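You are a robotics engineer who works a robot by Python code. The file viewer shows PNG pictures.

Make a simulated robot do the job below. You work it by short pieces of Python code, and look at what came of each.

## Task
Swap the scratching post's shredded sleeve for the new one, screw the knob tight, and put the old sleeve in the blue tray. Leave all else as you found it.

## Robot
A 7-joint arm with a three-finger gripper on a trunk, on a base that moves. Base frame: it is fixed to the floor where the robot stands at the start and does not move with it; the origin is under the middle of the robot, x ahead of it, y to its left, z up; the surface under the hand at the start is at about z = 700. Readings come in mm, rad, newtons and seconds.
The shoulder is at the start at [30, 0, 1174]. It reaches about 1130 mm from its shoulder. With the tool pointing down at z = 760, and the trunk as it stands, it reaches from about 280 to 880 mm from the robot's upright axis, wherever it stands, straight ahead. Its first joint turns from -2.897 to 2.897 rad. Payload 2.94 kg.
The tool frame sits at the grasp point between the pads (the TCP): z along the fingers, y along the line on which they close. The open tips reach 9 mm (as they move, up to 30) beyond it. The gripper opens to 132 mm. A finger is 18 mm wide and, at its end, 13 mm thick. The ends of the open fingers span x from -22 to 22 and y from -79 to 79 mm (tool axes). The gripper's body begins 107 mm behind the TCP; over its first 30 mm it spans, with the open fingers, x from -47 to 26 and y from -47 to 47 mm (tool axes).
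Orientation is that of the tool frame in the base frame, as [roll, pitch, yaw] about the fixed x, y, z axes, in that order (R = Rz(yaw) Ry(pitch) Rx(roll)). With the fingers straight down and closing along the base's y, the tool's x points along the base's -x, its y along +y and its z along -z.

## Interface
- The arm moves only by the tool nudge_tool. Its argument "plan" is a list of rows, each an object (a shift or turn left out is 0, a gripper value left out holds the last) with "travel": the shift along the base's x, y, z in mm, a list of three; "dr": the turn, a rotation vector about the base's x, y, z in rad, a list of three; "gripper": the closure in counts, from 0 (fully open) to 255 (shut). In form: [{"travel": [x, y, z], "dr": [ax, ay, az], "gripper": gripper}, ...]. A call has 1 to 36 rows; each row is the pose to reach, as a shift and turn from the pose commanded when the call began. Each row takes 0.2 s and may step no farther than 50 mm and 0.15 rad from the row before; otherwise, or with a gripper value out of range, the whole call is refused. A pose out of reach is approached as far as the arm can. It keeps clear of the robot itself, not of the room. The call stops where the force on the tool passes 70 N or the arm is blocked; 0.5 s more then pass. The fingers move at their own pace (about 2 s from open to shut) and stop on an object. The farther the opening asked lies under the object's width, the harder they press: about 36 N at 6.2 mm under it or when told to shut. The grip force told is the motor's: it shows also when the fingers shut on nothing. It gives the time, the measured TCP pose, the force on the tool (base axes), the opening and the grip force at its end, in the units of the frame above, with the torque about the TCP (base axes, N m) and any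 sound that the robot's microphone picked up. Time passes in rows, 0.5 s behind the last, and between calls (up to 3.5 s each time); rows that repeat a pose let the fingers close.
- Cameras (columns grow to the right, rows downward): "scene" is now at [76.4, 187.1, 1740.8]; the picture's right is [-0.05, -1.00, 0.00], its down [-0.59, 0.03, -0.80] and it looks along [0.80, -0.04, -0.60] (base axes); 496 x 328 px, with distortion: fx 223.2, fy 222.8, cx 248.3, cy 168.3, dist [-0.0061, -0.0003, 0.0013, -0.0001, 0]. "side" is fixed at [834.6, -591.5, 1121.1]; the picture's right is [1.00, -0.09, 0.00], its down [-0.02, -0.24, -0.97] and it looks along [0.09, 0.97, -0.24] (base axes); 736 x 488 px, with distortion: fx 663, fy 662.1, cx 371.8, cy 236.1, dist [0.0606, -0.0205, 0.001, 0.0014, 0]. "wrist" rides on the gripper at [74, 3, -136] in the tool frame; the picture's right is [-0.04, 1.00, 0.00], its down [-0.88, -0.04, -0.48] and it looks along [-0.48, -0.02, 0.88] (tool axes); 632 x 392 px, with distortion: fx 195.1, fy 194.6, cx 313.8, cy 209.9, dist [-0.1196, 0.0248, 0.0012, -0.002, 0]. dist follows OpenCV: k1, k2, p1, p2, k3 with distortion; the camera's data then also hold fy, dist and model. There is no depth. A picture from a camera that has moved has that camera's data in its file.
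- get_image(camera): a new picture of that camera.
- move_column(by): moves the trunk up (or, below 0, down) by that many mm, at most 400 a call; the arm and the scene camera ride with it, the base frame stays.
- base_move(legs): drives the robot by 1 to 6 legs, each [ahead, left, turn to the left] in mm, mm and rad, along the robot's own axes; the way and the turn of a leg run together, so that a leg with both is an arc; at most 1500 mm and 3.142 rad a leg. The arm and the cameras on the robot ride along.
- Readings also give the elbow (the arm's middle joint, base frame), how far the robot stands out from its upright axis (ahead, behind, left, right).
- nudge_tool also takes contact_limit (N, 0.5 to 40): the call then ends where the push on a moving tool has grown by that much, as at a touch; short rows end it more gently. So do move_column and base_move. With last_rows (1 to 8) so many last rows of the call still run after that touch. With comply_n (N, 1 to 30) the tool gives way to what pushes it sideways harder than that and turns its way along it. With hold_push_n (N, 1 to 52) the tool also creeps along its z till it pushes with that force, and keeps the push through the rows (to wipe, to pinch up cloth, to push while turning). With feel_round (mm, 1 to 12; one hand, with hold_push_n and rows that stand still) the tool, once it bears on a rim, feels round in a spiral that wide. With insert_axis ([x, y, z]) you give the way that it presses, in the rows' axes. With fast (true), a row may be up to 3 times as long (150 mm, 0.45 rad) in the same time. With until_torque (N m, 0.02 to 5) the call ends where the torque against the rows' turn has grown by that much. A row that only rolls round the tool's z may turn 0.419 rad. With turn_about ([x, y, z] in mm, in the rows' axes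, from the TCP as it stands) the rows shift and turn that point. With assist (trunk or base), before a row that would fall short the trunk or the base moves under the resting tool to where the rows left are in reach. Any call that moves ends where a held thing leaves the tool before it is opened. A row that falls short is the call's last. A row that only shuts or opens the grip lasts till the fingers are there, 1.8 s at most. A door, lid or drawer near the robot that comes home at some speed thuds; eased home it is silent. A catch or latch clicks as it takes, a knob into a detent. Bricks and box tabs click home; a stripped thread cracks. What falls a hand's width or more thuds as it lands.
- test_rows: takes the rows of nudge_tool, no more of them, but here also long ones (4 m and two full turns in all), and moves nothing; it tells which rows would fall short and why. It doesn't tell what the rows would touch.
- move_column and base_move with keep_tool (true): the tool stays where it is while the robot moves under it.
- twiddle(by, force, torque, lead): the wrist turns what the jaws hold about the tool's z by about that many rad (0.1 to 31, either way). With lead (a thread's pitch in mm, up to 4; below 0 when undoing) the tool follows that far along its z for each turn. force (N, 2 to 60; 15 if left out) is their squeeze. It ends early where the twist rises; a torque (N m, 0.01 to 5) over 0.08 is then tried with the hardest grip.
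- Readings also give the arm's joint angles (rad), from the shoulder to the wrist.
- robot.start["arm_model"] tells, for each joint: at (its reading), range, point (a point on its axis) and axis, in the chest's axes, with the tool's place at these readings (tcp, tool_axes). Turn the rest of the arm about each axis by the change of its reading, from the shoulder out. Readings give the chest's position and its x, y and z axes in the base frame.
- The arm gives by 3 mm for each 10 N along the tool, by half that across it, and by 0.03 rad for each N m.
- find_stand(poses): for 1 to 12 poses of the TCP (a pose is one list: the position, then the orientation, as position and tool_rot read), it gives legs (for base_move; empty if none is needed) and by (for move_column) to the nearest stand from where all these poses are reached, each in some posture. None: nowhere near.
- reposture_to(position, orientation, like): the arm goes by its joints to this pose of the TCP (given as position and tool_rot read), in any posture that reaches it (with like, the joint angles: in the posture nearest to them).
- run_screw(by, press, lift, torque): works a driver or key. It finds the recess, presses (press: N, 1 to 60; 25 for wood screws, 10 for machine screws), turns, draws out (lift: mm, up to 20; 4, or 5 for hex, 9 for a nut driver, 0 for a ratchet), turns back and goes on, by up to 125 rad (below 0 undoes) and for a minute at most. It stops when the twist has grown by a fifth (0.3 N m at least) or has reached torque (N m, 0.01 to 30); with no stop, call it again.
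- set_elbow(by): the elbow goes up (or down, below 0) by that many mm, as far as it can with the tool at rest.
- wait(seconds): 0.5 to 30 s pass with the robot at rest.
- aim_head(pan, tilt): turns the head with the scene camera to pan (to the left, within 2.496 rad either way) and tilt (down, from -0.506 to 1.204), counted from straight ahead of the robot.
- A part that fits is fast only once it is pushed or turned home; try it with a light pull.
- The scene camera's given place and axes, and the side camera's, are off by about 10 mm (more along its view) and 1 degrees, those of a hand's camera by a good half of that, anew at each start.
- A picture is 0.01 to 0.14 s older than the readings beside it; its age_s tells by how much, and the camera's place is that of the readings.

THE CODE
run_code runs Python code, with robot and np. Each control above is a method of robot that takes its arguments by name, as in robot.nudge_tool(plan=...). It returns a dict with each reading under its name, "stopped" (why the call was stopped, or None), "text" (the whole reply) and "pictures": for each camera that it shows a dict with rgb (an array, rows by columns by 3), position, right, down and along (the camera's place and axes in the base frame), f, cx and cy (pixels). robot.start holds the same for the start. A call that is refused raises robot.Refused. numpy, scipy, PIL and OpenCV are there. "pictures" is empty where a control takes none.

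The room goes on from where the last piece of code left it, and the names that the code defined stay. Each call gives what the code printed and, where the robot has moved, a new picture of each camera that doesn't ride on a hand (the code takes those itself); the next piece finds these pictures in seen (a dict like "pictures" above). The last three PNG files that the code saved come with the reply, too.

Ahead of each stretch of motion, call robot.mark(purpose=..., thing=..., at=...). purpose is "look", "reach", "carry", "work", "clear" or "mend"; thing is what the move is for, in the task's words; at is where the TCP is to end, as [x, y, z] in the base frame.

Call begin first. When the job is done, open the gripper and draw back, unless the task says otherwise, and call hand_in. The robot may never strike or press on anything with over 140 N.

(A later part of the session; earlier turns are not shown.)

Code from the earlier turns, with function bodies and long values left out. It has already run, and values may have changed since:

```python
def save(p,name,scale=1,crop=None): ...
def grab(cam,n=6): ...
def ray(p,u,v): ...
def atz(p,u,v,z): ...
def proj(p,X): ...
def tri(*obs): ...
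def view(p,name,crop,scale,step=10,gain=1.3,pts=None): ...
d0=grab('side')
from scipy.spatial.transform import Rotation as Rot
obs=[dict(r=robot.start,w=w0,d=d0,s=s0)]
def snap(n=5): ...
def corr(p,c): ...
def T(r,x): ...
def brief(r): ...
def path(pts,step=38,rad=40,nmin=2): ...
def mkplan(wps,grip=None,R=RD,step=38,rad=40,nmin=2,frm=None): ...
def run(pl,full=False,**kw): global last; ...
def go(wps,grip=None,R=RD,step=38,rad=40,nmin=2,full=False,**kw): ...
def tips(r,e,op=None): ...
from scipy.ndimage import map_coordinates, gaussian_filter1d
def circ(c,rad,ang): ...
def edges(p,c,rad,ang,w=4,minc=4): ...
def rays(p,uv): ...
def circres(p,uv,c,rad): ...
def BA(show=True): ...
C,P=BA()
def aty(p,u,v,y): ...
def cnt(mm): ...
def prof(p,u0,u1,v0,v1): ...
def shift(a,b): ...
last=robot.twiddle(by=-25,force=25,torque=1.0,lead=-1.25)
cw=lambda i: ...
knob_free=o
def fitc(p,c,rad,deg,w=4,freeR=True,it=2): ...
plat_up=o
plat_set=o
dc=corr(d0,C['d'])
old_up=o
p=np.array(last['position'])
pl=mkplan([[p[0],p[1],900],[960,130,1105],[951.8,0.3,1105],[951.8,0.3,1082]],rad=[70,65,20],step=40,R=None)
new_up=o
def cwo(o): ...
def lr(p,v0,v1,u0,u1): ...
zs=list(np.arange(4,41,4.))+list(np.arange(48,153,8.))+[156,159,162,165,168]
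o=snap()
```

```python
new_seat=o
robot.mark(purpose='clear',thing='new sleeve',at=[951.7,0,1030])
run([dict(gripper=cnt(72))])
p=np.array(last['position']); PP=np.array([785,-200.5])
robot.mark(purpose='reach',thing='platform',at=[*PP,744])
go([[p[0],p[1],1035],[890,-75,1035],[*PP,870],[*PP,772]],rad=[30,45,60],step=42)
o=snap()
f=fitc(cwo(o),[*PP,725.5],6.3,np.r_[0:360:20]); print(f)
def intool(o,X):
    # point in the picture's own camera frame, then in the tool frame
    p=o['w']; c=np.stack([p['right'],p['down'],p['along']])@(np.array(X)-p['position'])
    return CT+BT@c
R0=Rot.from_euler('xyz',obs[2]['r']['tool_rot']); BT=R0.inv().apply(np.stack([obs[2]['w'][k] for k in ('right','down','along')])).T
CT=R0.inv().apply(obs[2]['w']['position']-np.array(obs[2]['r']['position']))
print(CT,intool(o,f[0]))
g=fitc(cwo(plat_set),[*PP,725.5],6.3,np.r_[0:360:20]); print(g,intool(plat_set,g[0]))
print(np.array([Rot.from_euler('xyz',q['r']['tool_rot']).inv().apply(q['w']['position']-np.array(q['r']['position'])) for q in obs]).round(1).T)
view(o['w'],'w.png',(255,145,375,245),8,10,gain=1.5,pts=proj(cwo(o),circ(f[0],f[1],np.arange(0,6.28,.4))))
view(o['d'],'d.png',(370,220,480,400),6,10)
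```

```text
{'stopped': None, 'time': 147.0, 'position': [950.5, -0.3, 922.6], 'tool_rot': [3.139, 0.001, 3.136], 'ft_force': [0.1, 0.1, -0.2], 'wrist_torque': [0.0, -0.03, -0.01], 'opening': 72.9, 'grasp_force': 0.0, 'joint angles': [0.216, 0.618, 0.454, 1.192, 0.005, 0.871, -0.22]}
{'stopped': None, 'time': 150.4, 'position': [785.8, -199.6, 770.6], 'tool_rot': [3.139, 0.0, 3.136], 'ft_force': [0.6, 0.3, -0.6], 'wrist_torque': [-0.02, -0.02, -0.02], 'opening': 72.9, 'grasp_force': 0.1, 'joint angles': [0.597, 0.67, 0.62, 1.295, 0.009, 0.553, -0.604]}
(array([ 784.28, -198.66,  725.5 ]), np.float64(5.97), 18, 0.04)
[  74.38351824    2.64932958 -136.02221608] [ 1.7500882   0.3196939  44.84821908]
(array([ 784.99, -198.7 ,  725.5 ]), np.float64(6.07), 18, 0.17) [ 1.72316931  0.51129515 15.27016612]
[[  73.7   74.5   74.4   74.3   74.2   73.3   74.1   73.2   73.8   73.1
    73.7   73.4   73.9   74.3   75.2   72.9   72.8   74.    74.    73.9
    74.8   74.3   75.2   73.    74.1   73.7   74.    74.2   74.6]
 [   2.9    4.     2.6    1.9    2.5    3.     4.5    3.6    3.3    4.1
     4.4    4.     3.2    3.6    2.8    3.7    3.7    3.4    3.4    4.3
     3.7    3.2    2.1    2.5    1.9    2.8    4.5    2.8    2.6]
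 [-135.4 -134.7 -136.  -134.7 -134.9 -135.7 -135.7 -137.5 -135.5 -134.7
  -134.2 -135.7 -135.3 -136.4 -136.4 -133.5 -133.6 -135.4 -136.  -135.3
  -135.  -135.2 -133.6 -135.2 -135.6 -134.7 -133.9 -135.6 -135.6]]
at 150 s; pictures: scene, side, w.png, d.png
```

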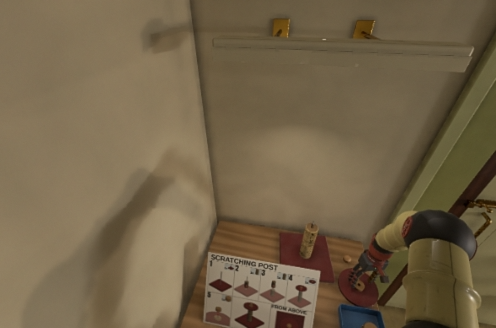

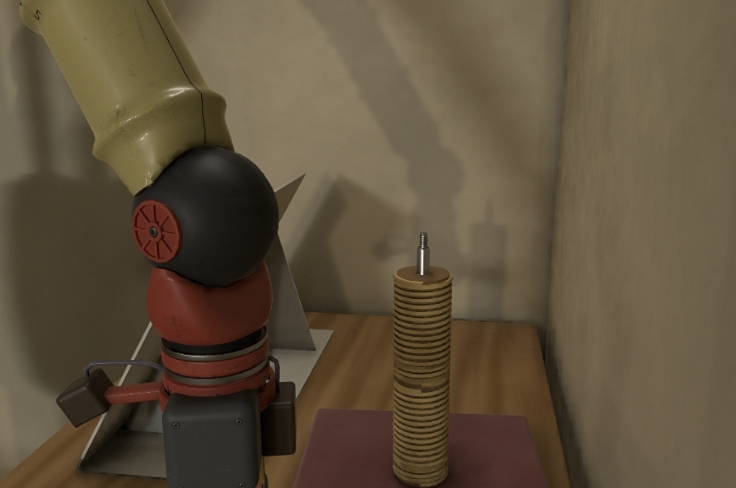

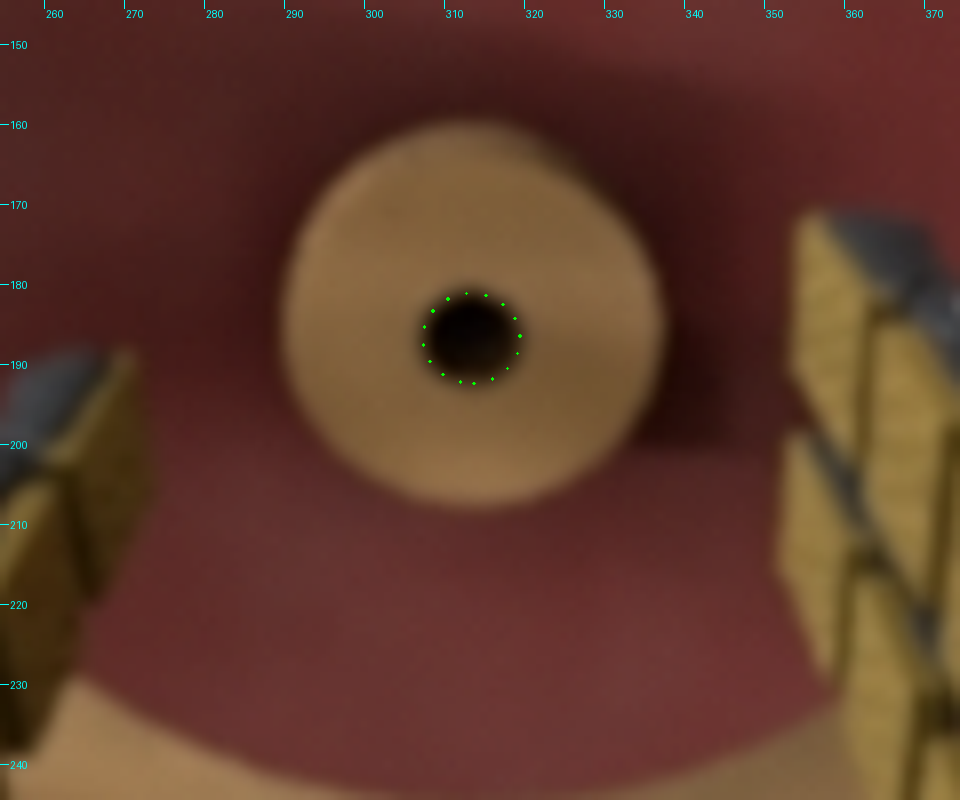

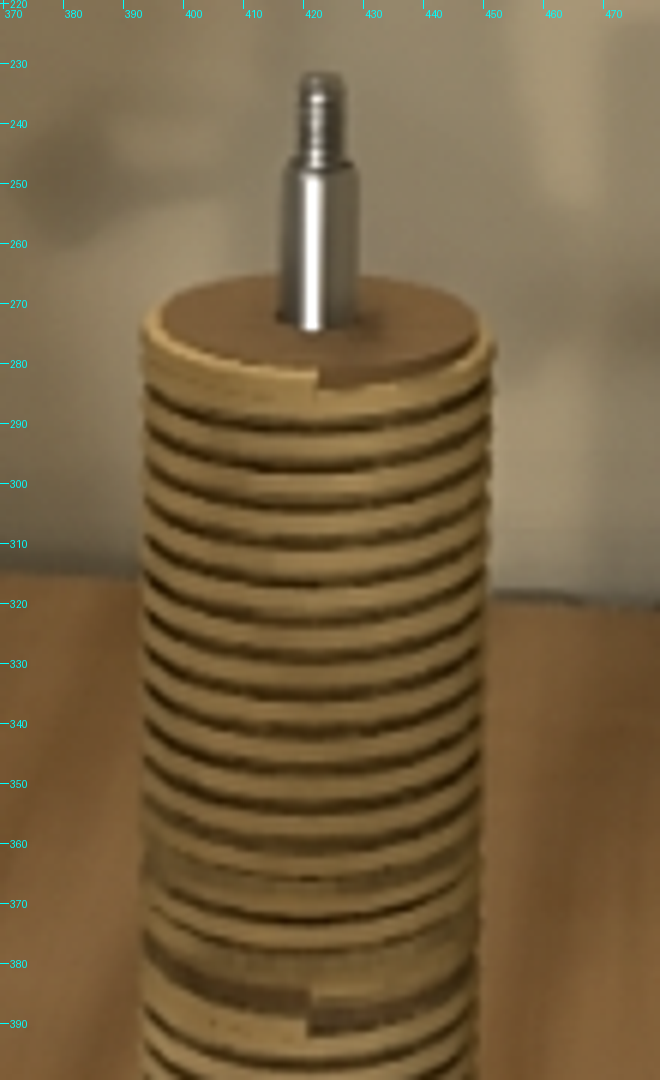

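```python
run([dict(travel=[-.6*z/27,0,-z],gripper=cnt(60)) for z in (5,13,21,25.5,27)])
run([dict(gripper=255)])
o=snap(3); plat_grip2=o
robot.mark(purpose='carry',thing='platform',at=[951,0.2,978])
p=np.array(last['position'])
go([[p[0],p[1],1050],[951,0.2,1050],[951,0.2,1034]],rad=[80,16],step=38)
o=snap(); plat_up2=o
view(o['d'],'d.png',(320,130,530,330),5,10)
view(o['w'],'w.png',(255,145,375,245),8,10,gain=2)
for q in (plat_up,plat_up2):
    z=q['r']['position'][2]
    print(fitc(corr(q['d'],C['d']),[950.5,.3,z-32],85.2,np.r_[10:60:6,120:170:6,-160:-20:8],freeR=False,w=3), fitc(cwo(q),[950.5,.3,z-18],6.3,np.r_[0:360:20]))
```

```text
{'stopped': None, 'time': 151.9, 'position': [784.7, -200.9, 744.8], 'tool_rot': [3.134, 0.0, -3.138], 'ft_force': [0.7, 0.0, -0.4], 'wrist_torque': [-0.02, -0.01, -0.02], 'opening': 59.6, 'grasp_force': 0.0, 'joint angles': [0.599, 0.717, 0.627, 1.267, 0.009, 0.527, -0.614]}
{'stopped': None, 'time': 153.1, 'position': [784.4, -200.6, 745.0], 'tool_rot': [3.14, -0.004, 3.141], 'ft_force': [-1.4, -0.8, 1.0], 'wrist_torque': [-0.2, 0.07, 0.0], 'opening': 44.4, 'grasp_force': 34.7, 'joint angles': [0.595, 0.717, 0.627, 1.267, -0.002, 0.529, -0.602]}
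{'stopped': None, 'time': 157.2, 'position': [952.1, -0.2, 1035.0], 'tool_rot': [-3.141, 0.006, -3.14], 'ft_force': [0.7, 0.2, -2.2], 'wrist_torque': [0.03, 0.01, -0.04], 'opening': 44.4, 'grasp_force': 34.7, 'joint angles': [0.215, 0.513, 0.384, 1.196, 0.0, 1.04, -0.22]}
(array([ 950.86,    3.43, 1013.3 ]), 85.2, 31, 0.25) (array([ 951.03,    0.84, 1027.3 ]), np.float64(6.14), 18, 0.22)
(array([ 947.7 ,  -12.05, 1003.  ]), 85.2, 32, 0.65) (array([ 949.74,    1.38, 1017.  ]), np.float64(6.04), 18, 0.21)
at 157 s; pictures: scene, side, d.png, w.png
```

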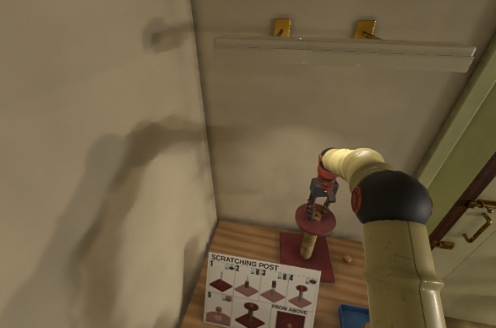

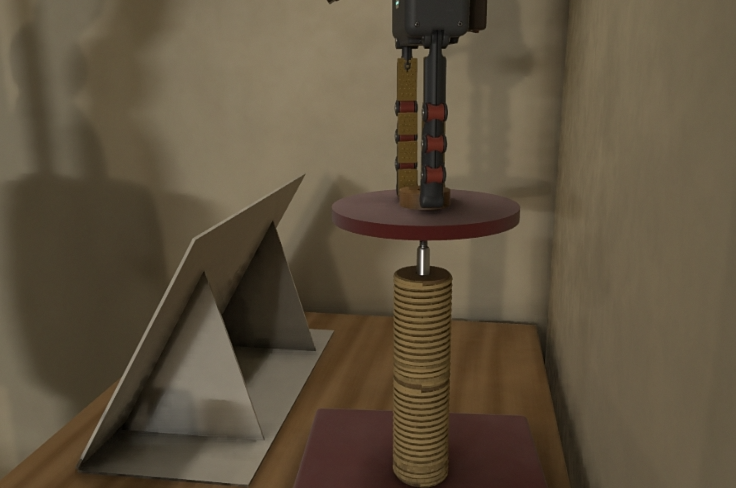

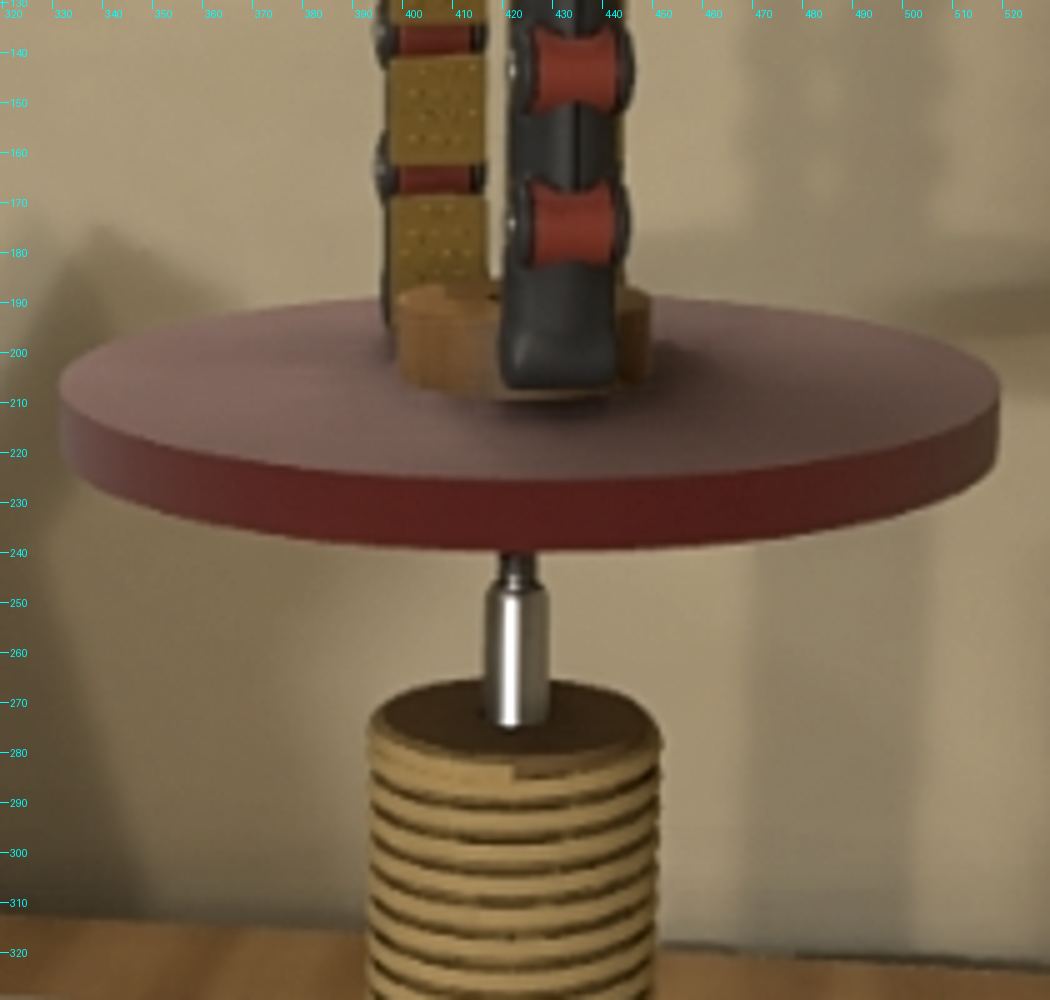

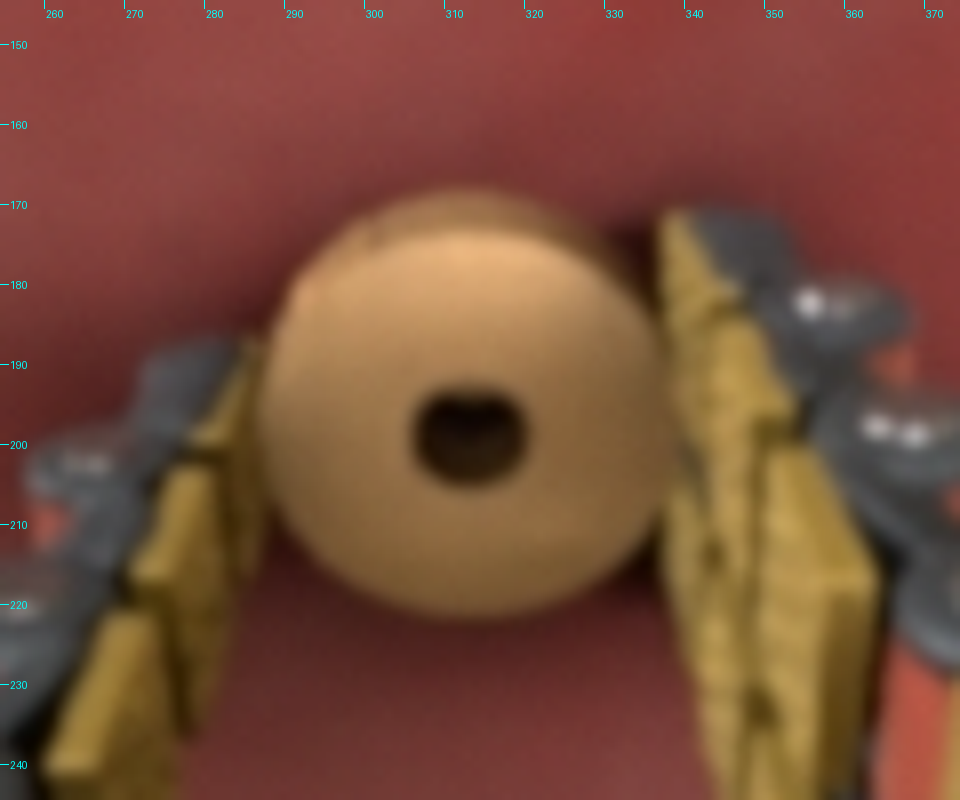

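```python
zs=list(np.arange(4,49,4.))+[51,54,56.5,59,61]
run([dict(travel=[-.7,-.1,-z],dr=[0,.010*min(1,z/8),0]) for z in zs],contact_limit=7)
o=snap(); plat_seat=o
view(o['d'],'d.png',(320,200,530,330),5,10)
print('rim shift vs start (px)',shift(prof(d0,400,450,282,312),prof(o['d'],400,450,282,312)))
```

```text
{'stopped': "stopped in row 17: the force on the tool changed by as much as was asked; the commanded pose now lies on the row's line, as far along as the tool got", 'time': 161.2, 'position': [950.6, 0.3, 981.7], 'tool_rot': [-3.14, -0.005, -3.141], 'ft_force': [-0.3, 0.4, 0.3], 'wrist_torque': [0.02, -0.07, 0.02], 'opening': 44.4, 'grasp_force': 34.7, 'joint angles': [0.215, 0.56, 0.419, 1.196, -0.002, 0.967, -0.22]}
rim shift vs start (px) -0.2000000000000135
at 161 s; pictures: scene, side, d.png
```

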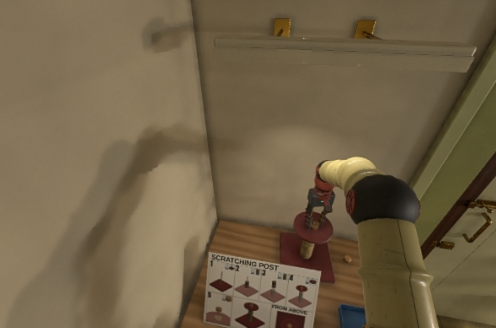

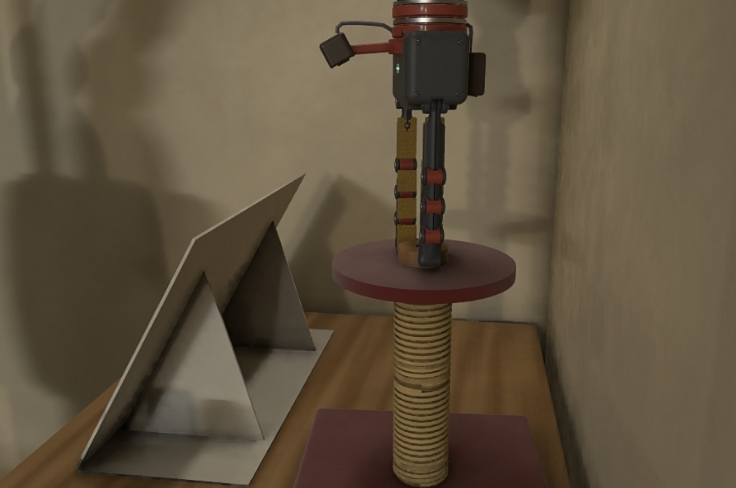

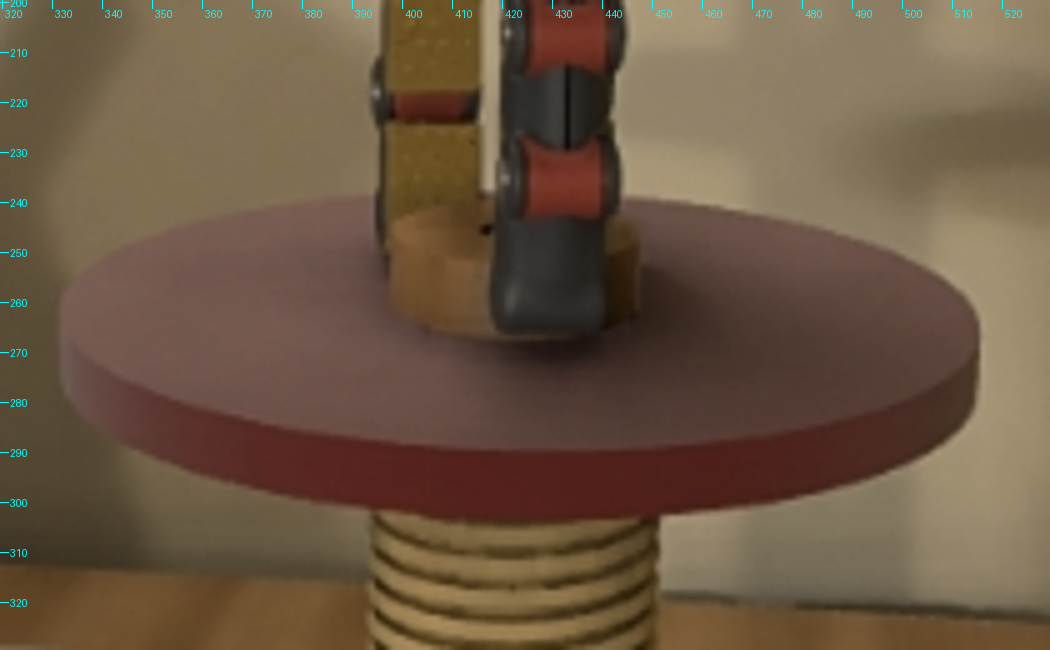

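```python
robot.mark(purpose='clear',thing='platform',at=[950.6,0.3,1030])
run([dict(gripper=cnt(60))])
o=snap(); plat_rel=o
p=np.array(last['position']); KP=np.array([914.3,-204.8])
robot.mark(purpose='reach',thing='knob',at=[*KP,735.5])
go([[p[0],p[1],1033],[*KP,1033],[*KP,768]],rad=[28,60],step=42)
o=snap(); knob_above=o
for q in (knob_free,knob_above):
    f=fitc(cwo(q),[*KP,725],11.5,np.r_[0:360:15],w=2.5); print(f,intool(q,f[0]))
view(o['w'],'w.png',(255,145,375,245),8,10,gain=1.8,pts=proj(cwo(o),circ(f[0],f[1],np.arange(0,6.28,.4))))
view(plat_rel['w'],'w1.png',(255,145,375,245),8,10,gain=1.8)
```

```text
{'stopped': None, 'time': 162.2, 'position': [951.3, 0.1, 980.6], 'tool_rot': [-3.14, -0.005, -3.141], 'ft_force': [0.3, 0.0, -0.1], 'wrist_torque': [0.0, 0.01, 0.03], 'opening': 60.1, 'grasp_force': 0.1, 'joint angles': [0.215, 0.56, 0.419, 1.196, -0.002, 0.965, -0.22]}
{'stopped': None, 'time': 165.5, 'position': [912.0, -205.1, 768.3], 'tool_rot': [3.139, -0.002, 3.141], 'ft_force': [0.0, 0.5, 0.0], 'wrist_torque': [0.02, 0.0, -0.01], 'opening': 60.1, 'grasp_force': 0.0, 'joint angles': [0.501, 0.939, 0.449, 0.976, 0.003, 0.777, -0.51]}
(array([ 916.13, -202.5 ,  725.  ]), np.float64(11.77), 18, 0.22) [0.02907073 1.54632674 9.9660893 ]
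(array([ 914.45, -204.16,  725.  ]), np.float64(11.6), 21, 0.14) [-3.39127909 -0.89138845 41.96667193]
at 166 s; pictures: scene, side, w.png, w1.png
```

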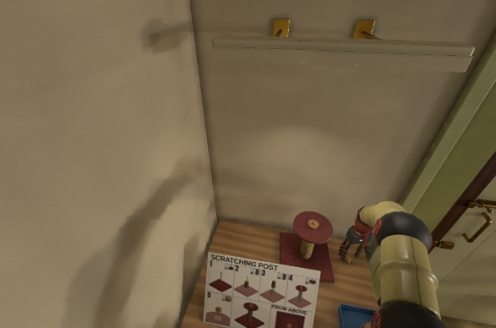

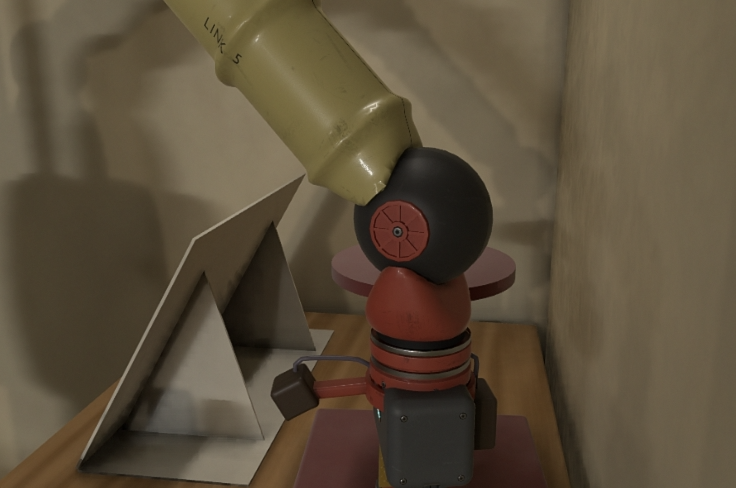

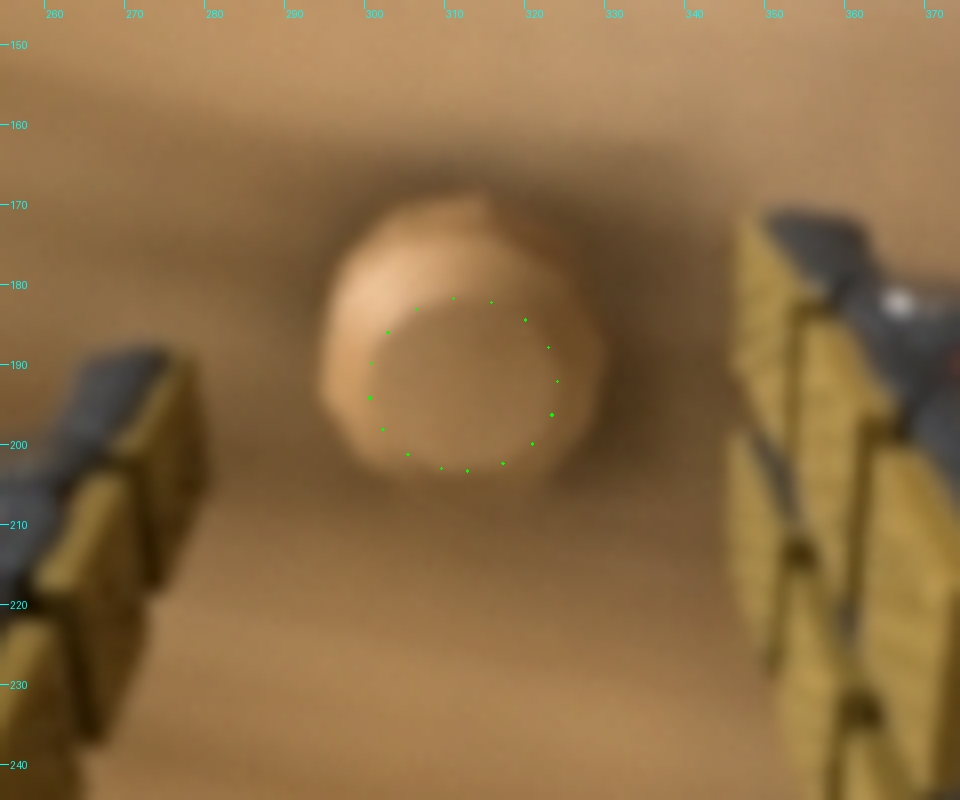

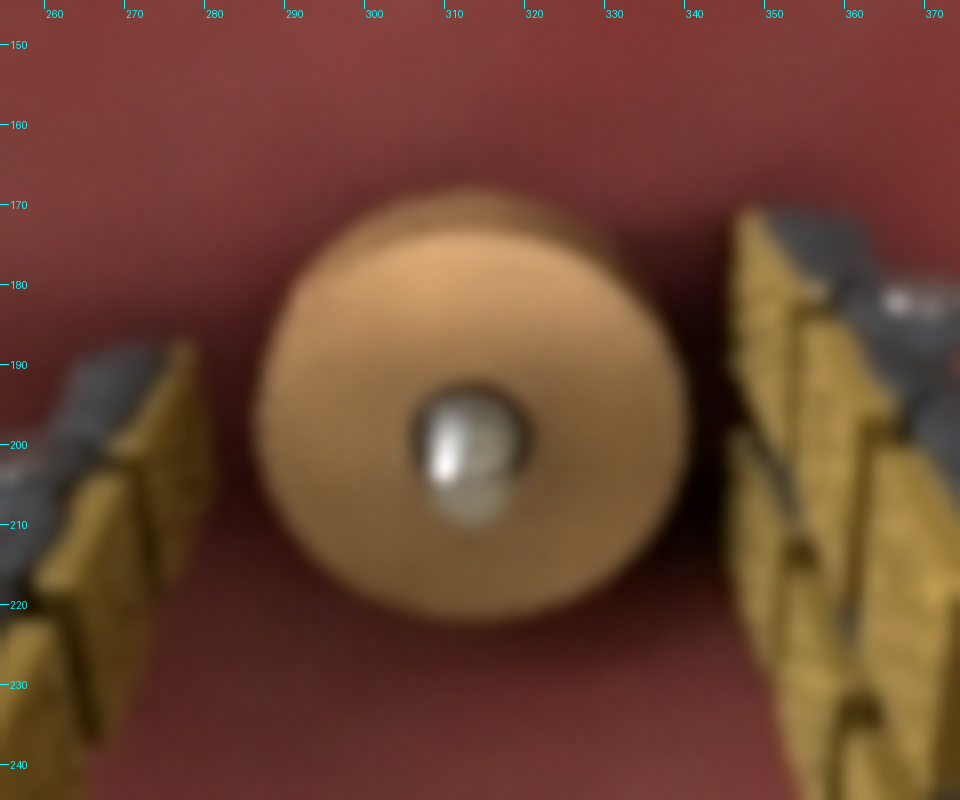

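```python
run([dict(travel=[3.3*min(1,z/24),-.9*min(1,z/24),-z],gripper=cnt(50)) for z in (5,14,24,30,32.5)])
o=snap(3); f=fitc(cwo(o),[*KP,725],11.5,np.r_[0:360:15],w=2.5); print(f,intool(o,f[0]))
run([dict(gripper=255)])
o=snap(3); knob_grip2=o
robot.mark(purpose='carry',thing='knob',at=[950.9,0.4,1003])
p=np.array(last['position'])
go([[p[0],p[1],1040],[950.9,0.4,1040],[950.9,0.4,1020]],rad=[60,20],step=40,R=None)
o=snap(); knob_up2=o
view(o['d'],'d.png',(370,160,480,290),8,10)
view(o['w'],'w.png',(255,145,375,245),8,10,gain=2)
z=o['r']['position'][2]
f=fitc(cwo(o),[950.9,1,z-10.5],11.6,np.r_[0:360:15],w=2.5); print('knob',f,intool(o,f[0]))
f=fitc(cwo(o),[950.3,1,946.2],85.2,np.r_[-20:21:5,80:135:6,-135:-75:6]); print('plat',f,intool(o,f[0]))
```

```text
{'stopped': None, 'time': 166.9, 'position': [915.4, -206.4, 734.4], 'tool_rot': [3.138, -0.004, 3.141], 'ft_force': [0.4, 0.4, -0.1], 'wrist_torque': [0.0, -0.01, -0.04], 'opening': 49.9, 'grasp_force': 0.0, 'joint angles': [0.501, 1.012, 0.44, 0.925, 0.003, 0.764, -0.51]}
(array([ 916.09, -203.17,  725.  ]), np.float64(11.77), 20, 0.51) [0.33448004 1.19679703 9.54953655]
{'stopped': None, 'time': 168.0, 'position': [915.6, -206.1, 734.0], 'tool_rot': [3.139, -0.004, 3.141], 'ft_force': [-0.4, 0.7, 0.6], 'wrist_torque': [0.0, 0.02, -0.01], 'opening': 35.1, 'grasp_force': 36.1, 'joint angles': [0.501, 1.012, 0.44, 0.925, 0.002, 0.761, -0.51]}
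{'stopped': None, 'time': 171.5, 'position': [952.3, 0.4, 1021.9], 'tool_rot': [3.139, -0.002, 3.141], 'ft_force': [0.7, 0.4, -0.8], 'wrist_torque': [0.0, 0.0, 0.01], 'opening': 35.1, 'grasp_force': 36.0, 'joint angles': [0.213, 0.531, 0.387, 1.189, 0.002, 1.031, -0.22]}
knob (array([ 953.75,    1.68, 1011.4 ]), np.float64(11.77), 16, 0.37) [0.51790952 0.37963128 9.1565241 ]
plat (array([950.74,   0.49, 946.2 ]), np.float64(84.89), 28, 0.15) [ 3.51991414 -0.94702101 74.35339245]
at 171 s; pictures: scene, side, d.png, w.png
```

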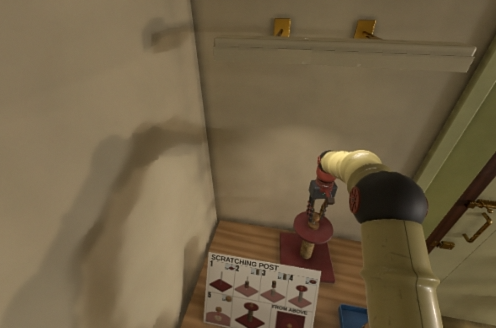

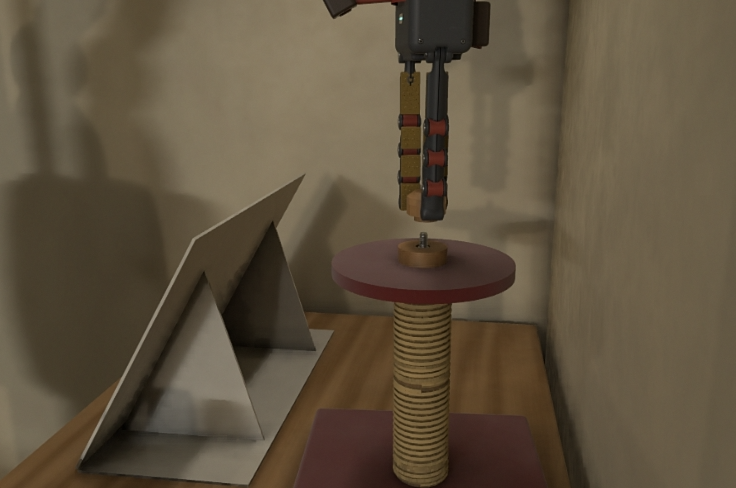

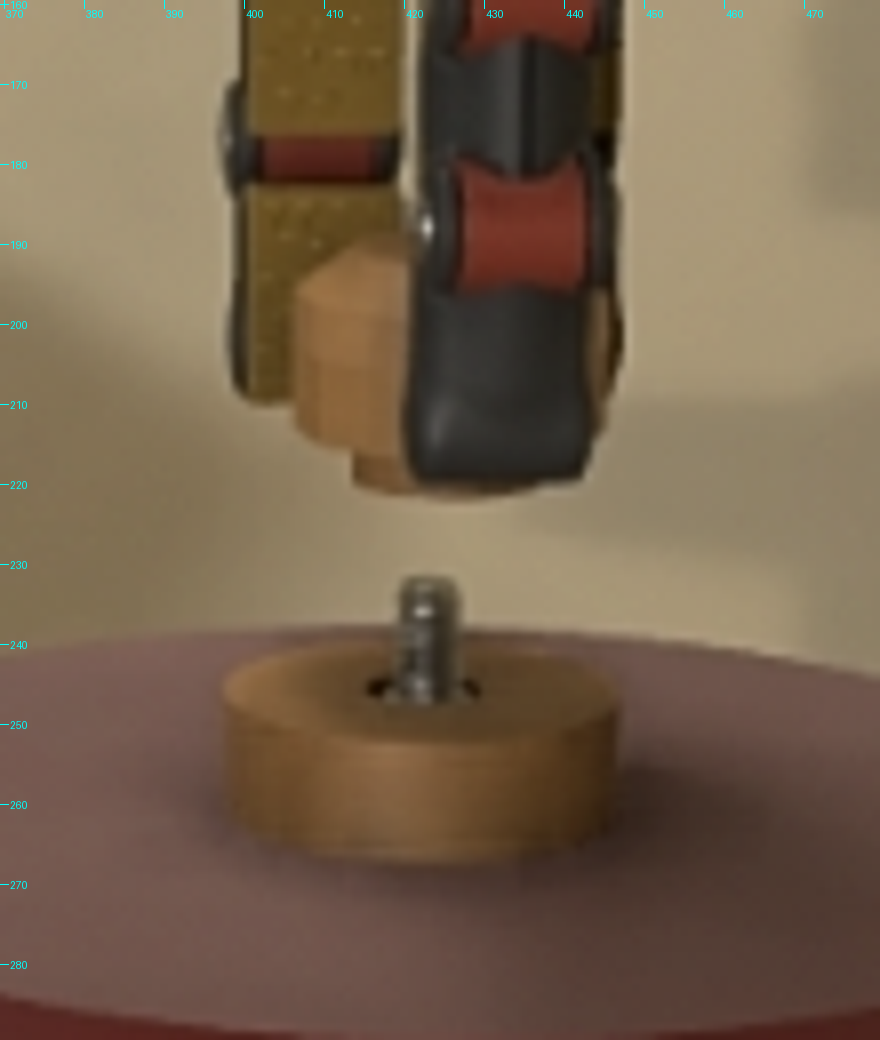

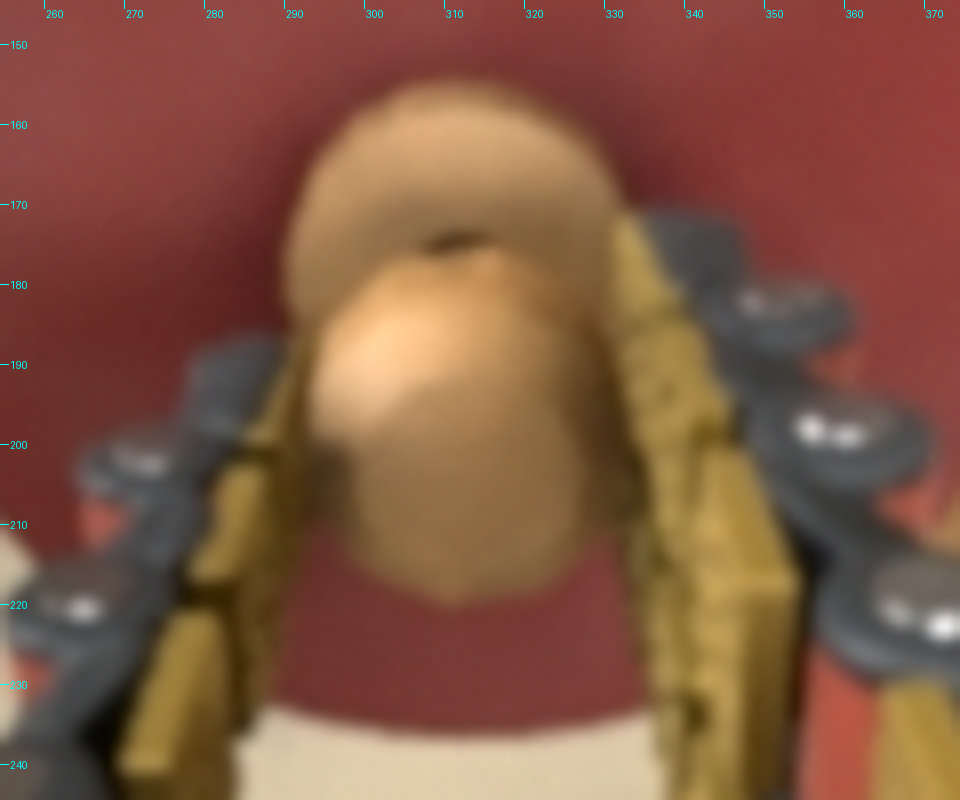

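```python
zs=[3,6,8.5]+list(np.arange(10,24,1.5))
run([dict(travel=[-2.1*min(1,z/6),-1.2*min(1,z/6),-z]) for z in zs],contact_limit=4)
o=snap(); knob_on=o
view(o['d'],'d.png',(370,160,480,290),8,10)
view(o['w'],'w.png',(255,145,375,245),8,10,gain=2)
z=o['r']['position'][2]
f=fitc(cwo(o),[950.9,1,z-10.5],11.6,np.r_[0:360:15],w=2.5); print('knob',f,intool(o,f[0]))
f=fitc(cwo(o),[950.3,1,946.2],85.2,np.r_[-20:21:5,80:135:6,-135:-75:6]); print('plat',f,intool(o,f[0]))
```

```text
{'stopped': "stopped in row 12: the force on the tool changed by as much as was asked; the commanded pose now lies on the row's line, as far along as the tool got", 'time': 174.3, 'position': [951.3, -1.7, 1002.5], 'tool_rot': [3.141, -0.001, 3.141], 'ft_force': [4.2, 0.8, 0.7], 'wrist_torque': [-0.07, -0.05, -0.02], 'opening': 35.1, 'grasp_force': 36.4, 'joint angles': [0.215, 0.538, 0.405, 1.201, 0.002, 0.991, -0.222]}
knob (array([951.71,   1.3 , 992.  ]), np.float64(12.94), 20, 0.92) [-1.97923482  0.10032896 10.30305668]
plat (array([948.89,   1.57, 946.2 ]), np.float64(85.6), 28, 0.11) [ 0.8556731   0.35680123 56.10442898]
at 174 s; pictures: scene, side, d.png, w.png
```

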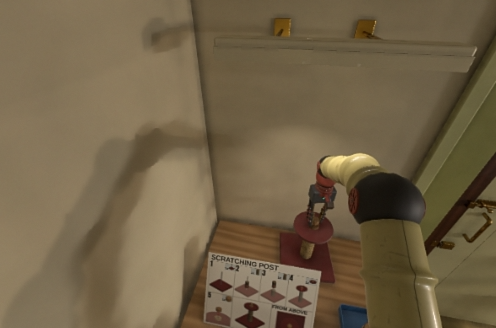

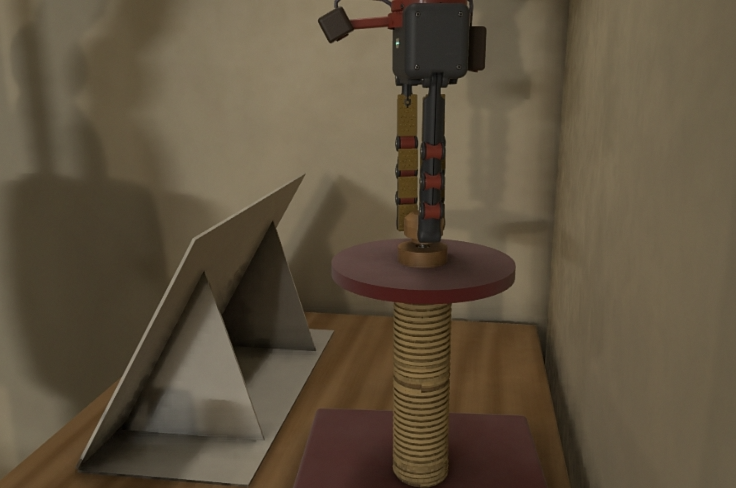

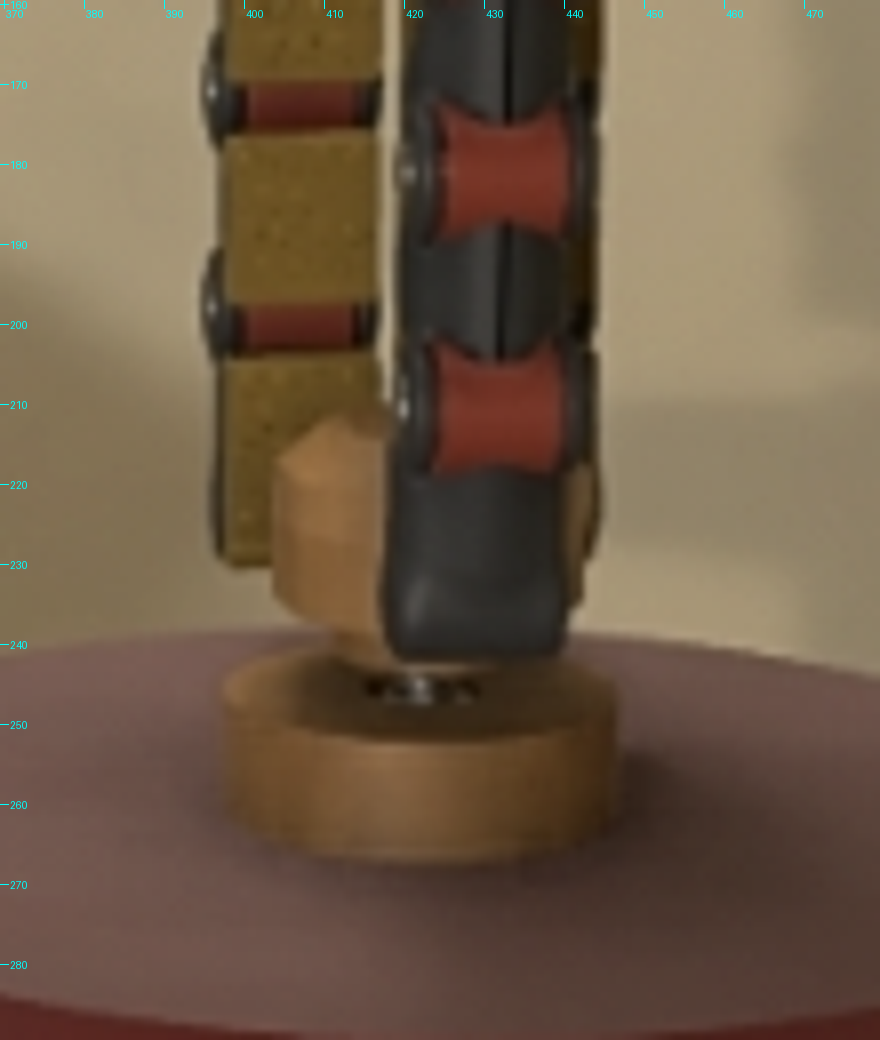

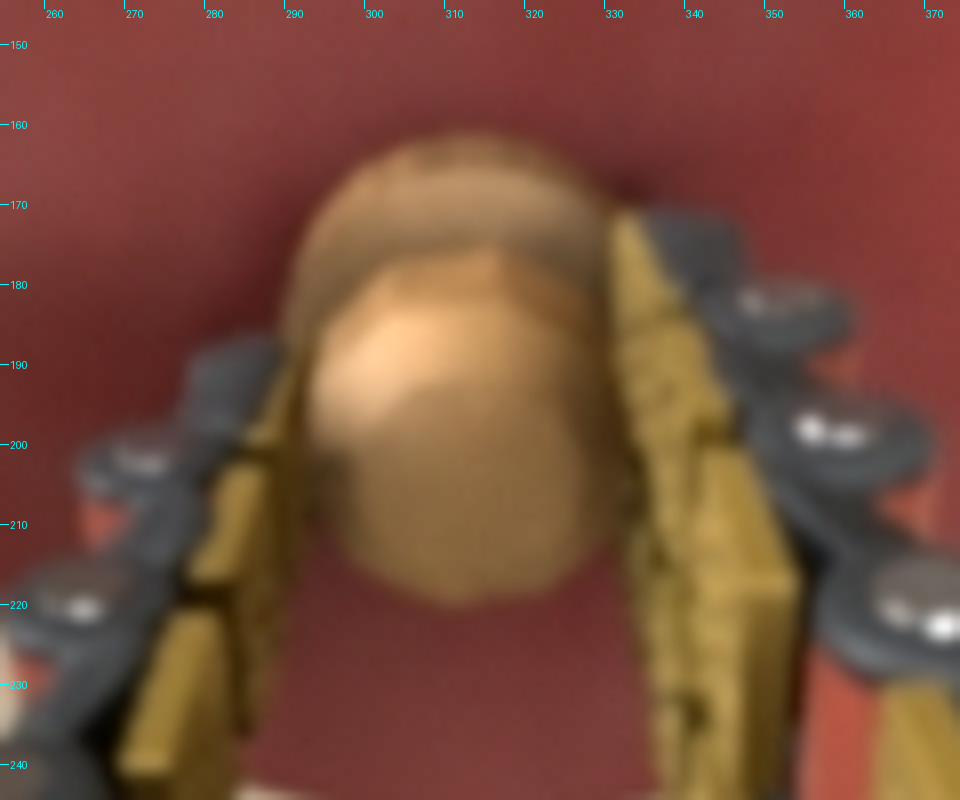

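```python
robot.mark(purpose='work',thing='knob',at=[951,0,997])
last=robot.twiddle(by=31,force=25,torque=0.8,lead=1.25); print(last['text'])
o=snap(); view(o['d'],'d.png',(370,160,480,290),8,10)
view(o['w'],'w.png',(255,145,375,245),8,10,gain=2)
```

```text
time: 240.9
position: [948.5, -1.2, 997.5]
tool_rot: [3.138, -0.021, 2.57]
ft_force: [-0.3, 0.2, 0.3]
mean force: [0.27, 0.34, -0.43]
wrist_torque: [-0.01, -0.01, 0.04]
opening: 51.8
grasp_force: 0.0
joint angles: [0.22, 0.548, 0.407, 1.19, 0.014, 1.009, 0.339]
elbow: [583.6, 78.9, 1459.0]
trunk travel left (down, up): [-238.0, 302.0]
robot x, y, heading: [243.6, 152.0, -0.003]
stands out: [770.0, 287.0, 271.0, 270.0]
chest position: [247.7, 152.6, 1172.9]
chest axes: [[1.0, -0.0059, -0.0059], [0.0059, 1.0, 0.0002], [0.0059, -0.0003, 1.0]]
head pan, tilt: [-0.049, 0.634]
fingers rolled: 25.499
strokes: 11
stopped: it turns too hard, or the strokes slip, at about 0.55 N m
at 241 s; pictures: scene, side, d.png, w.png
```

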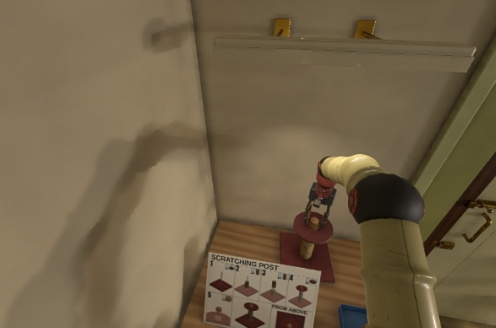

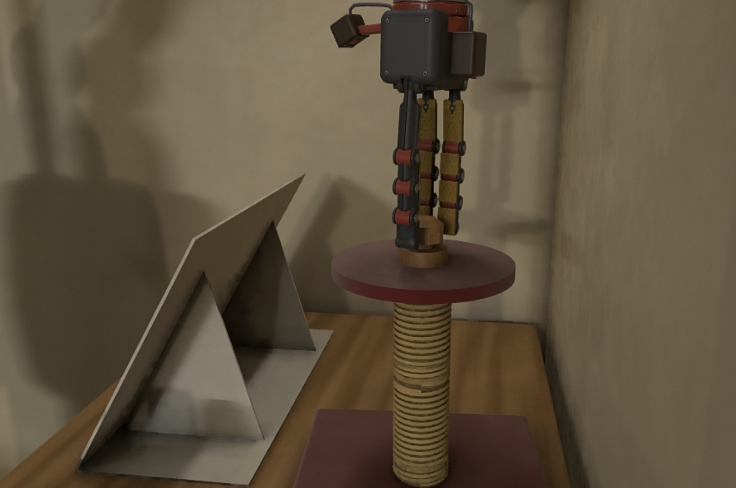

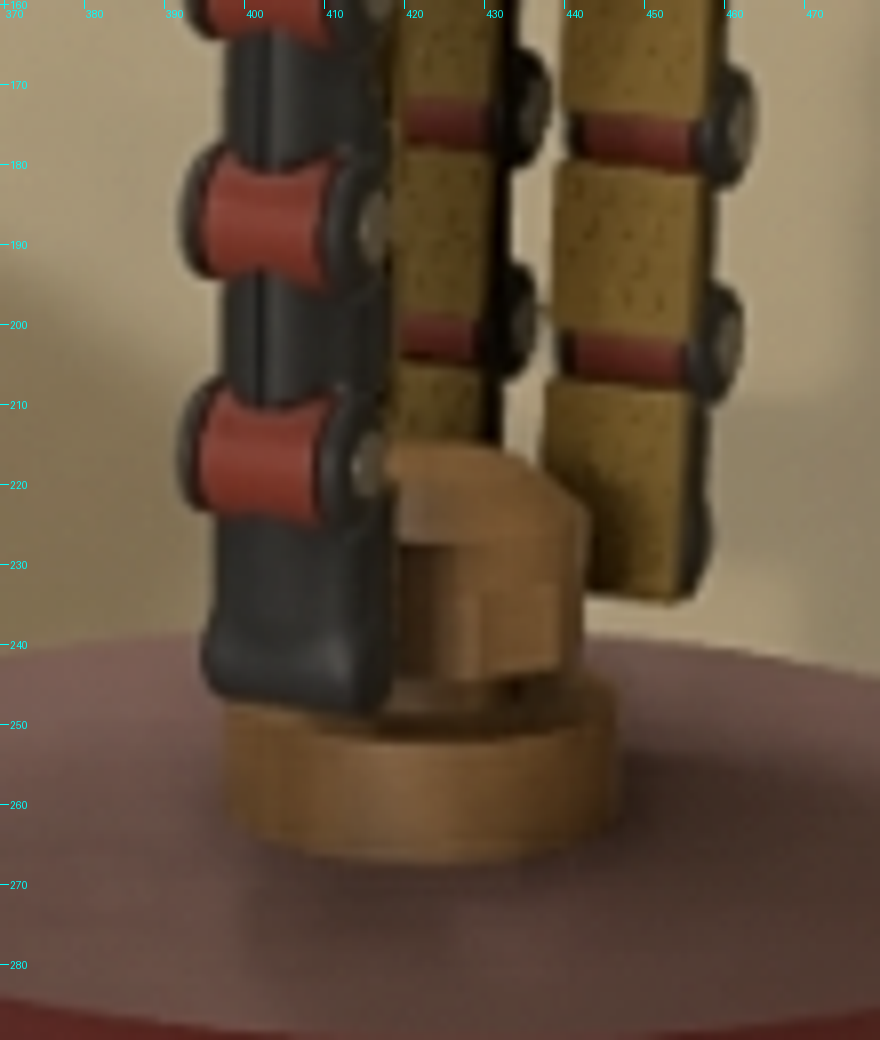

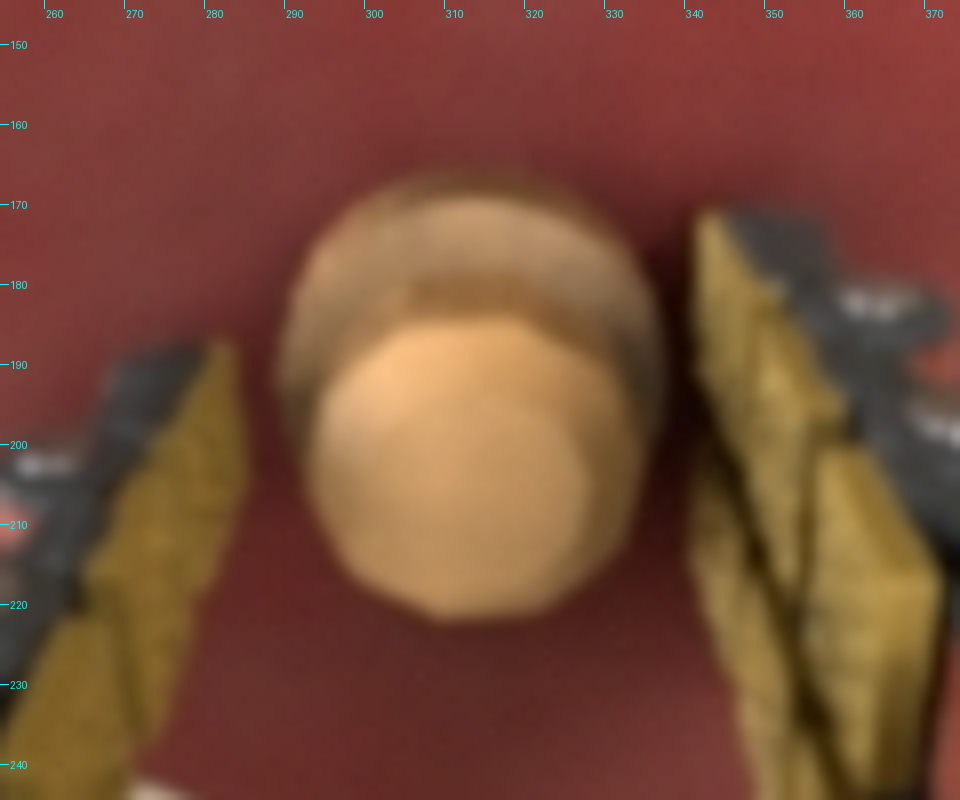

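```python
dn=grab('side',12)
def edgev(p,u0,u1,v0,v1):
    a=prof(p,u0,u1,v0-4,v1+4); g=np.linalg.norm(gaussian_filter1d(a,.8,axis=0,order=1),axis=1); i=4+g[4:-4].argmax()
    return round(v0-4+i+.5*(g[i-1]-g[i+1])/(g[i-1]-2*g[i]+g[i+1]),2)
for n,b in dict(knob_low=(424,434,241,247),knob_top=(421,429,212,218),knob_sh=(434,437,213,220),hub=(420,430,250,255),rim=(410,440,286,293),base=(330,380,405,415),base2=(470,515,410,420)).items():
    print(n,[edgev(p,*b) for p in (d0,obs[1]['d'],obs[2]['d'],dn)])
a=np.concatenate([p['rgb'][205:275,392:455] for p in (obs[2]['d'],dn)],1)
save(np.clip(a*1.5,0,255),'cmp.png',10)
```

```text
knob_low [np.float64(244.31), np.float64(244.32), np.float64(244.31), np.float64(244.27)]
knob_top [np.float64(214.93), np.float64(214.93), np.float64(213.06), np.float64(214.97)]
knob_sh [np.float64(218.63), np.float64(218.63), np.float64(213.44), np.float64(216.78)]
hub [np.float64(252.29), np.float64(252.29), np.float64(252.29), np.float64(252.27)]
rim [np.float64(289.73), np.float64(289.73), np.float64(289.7), np.float64(289.73)]
base [np.float64(409.25), np.float64(409.26), np.float64(409.26), np.float64(409.25)]
base2 [np.float64(414.12), np.float64(414.13), np.float64(414.15), np.float64(414.1)]
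at 241 s; pictures: cmp.png
```

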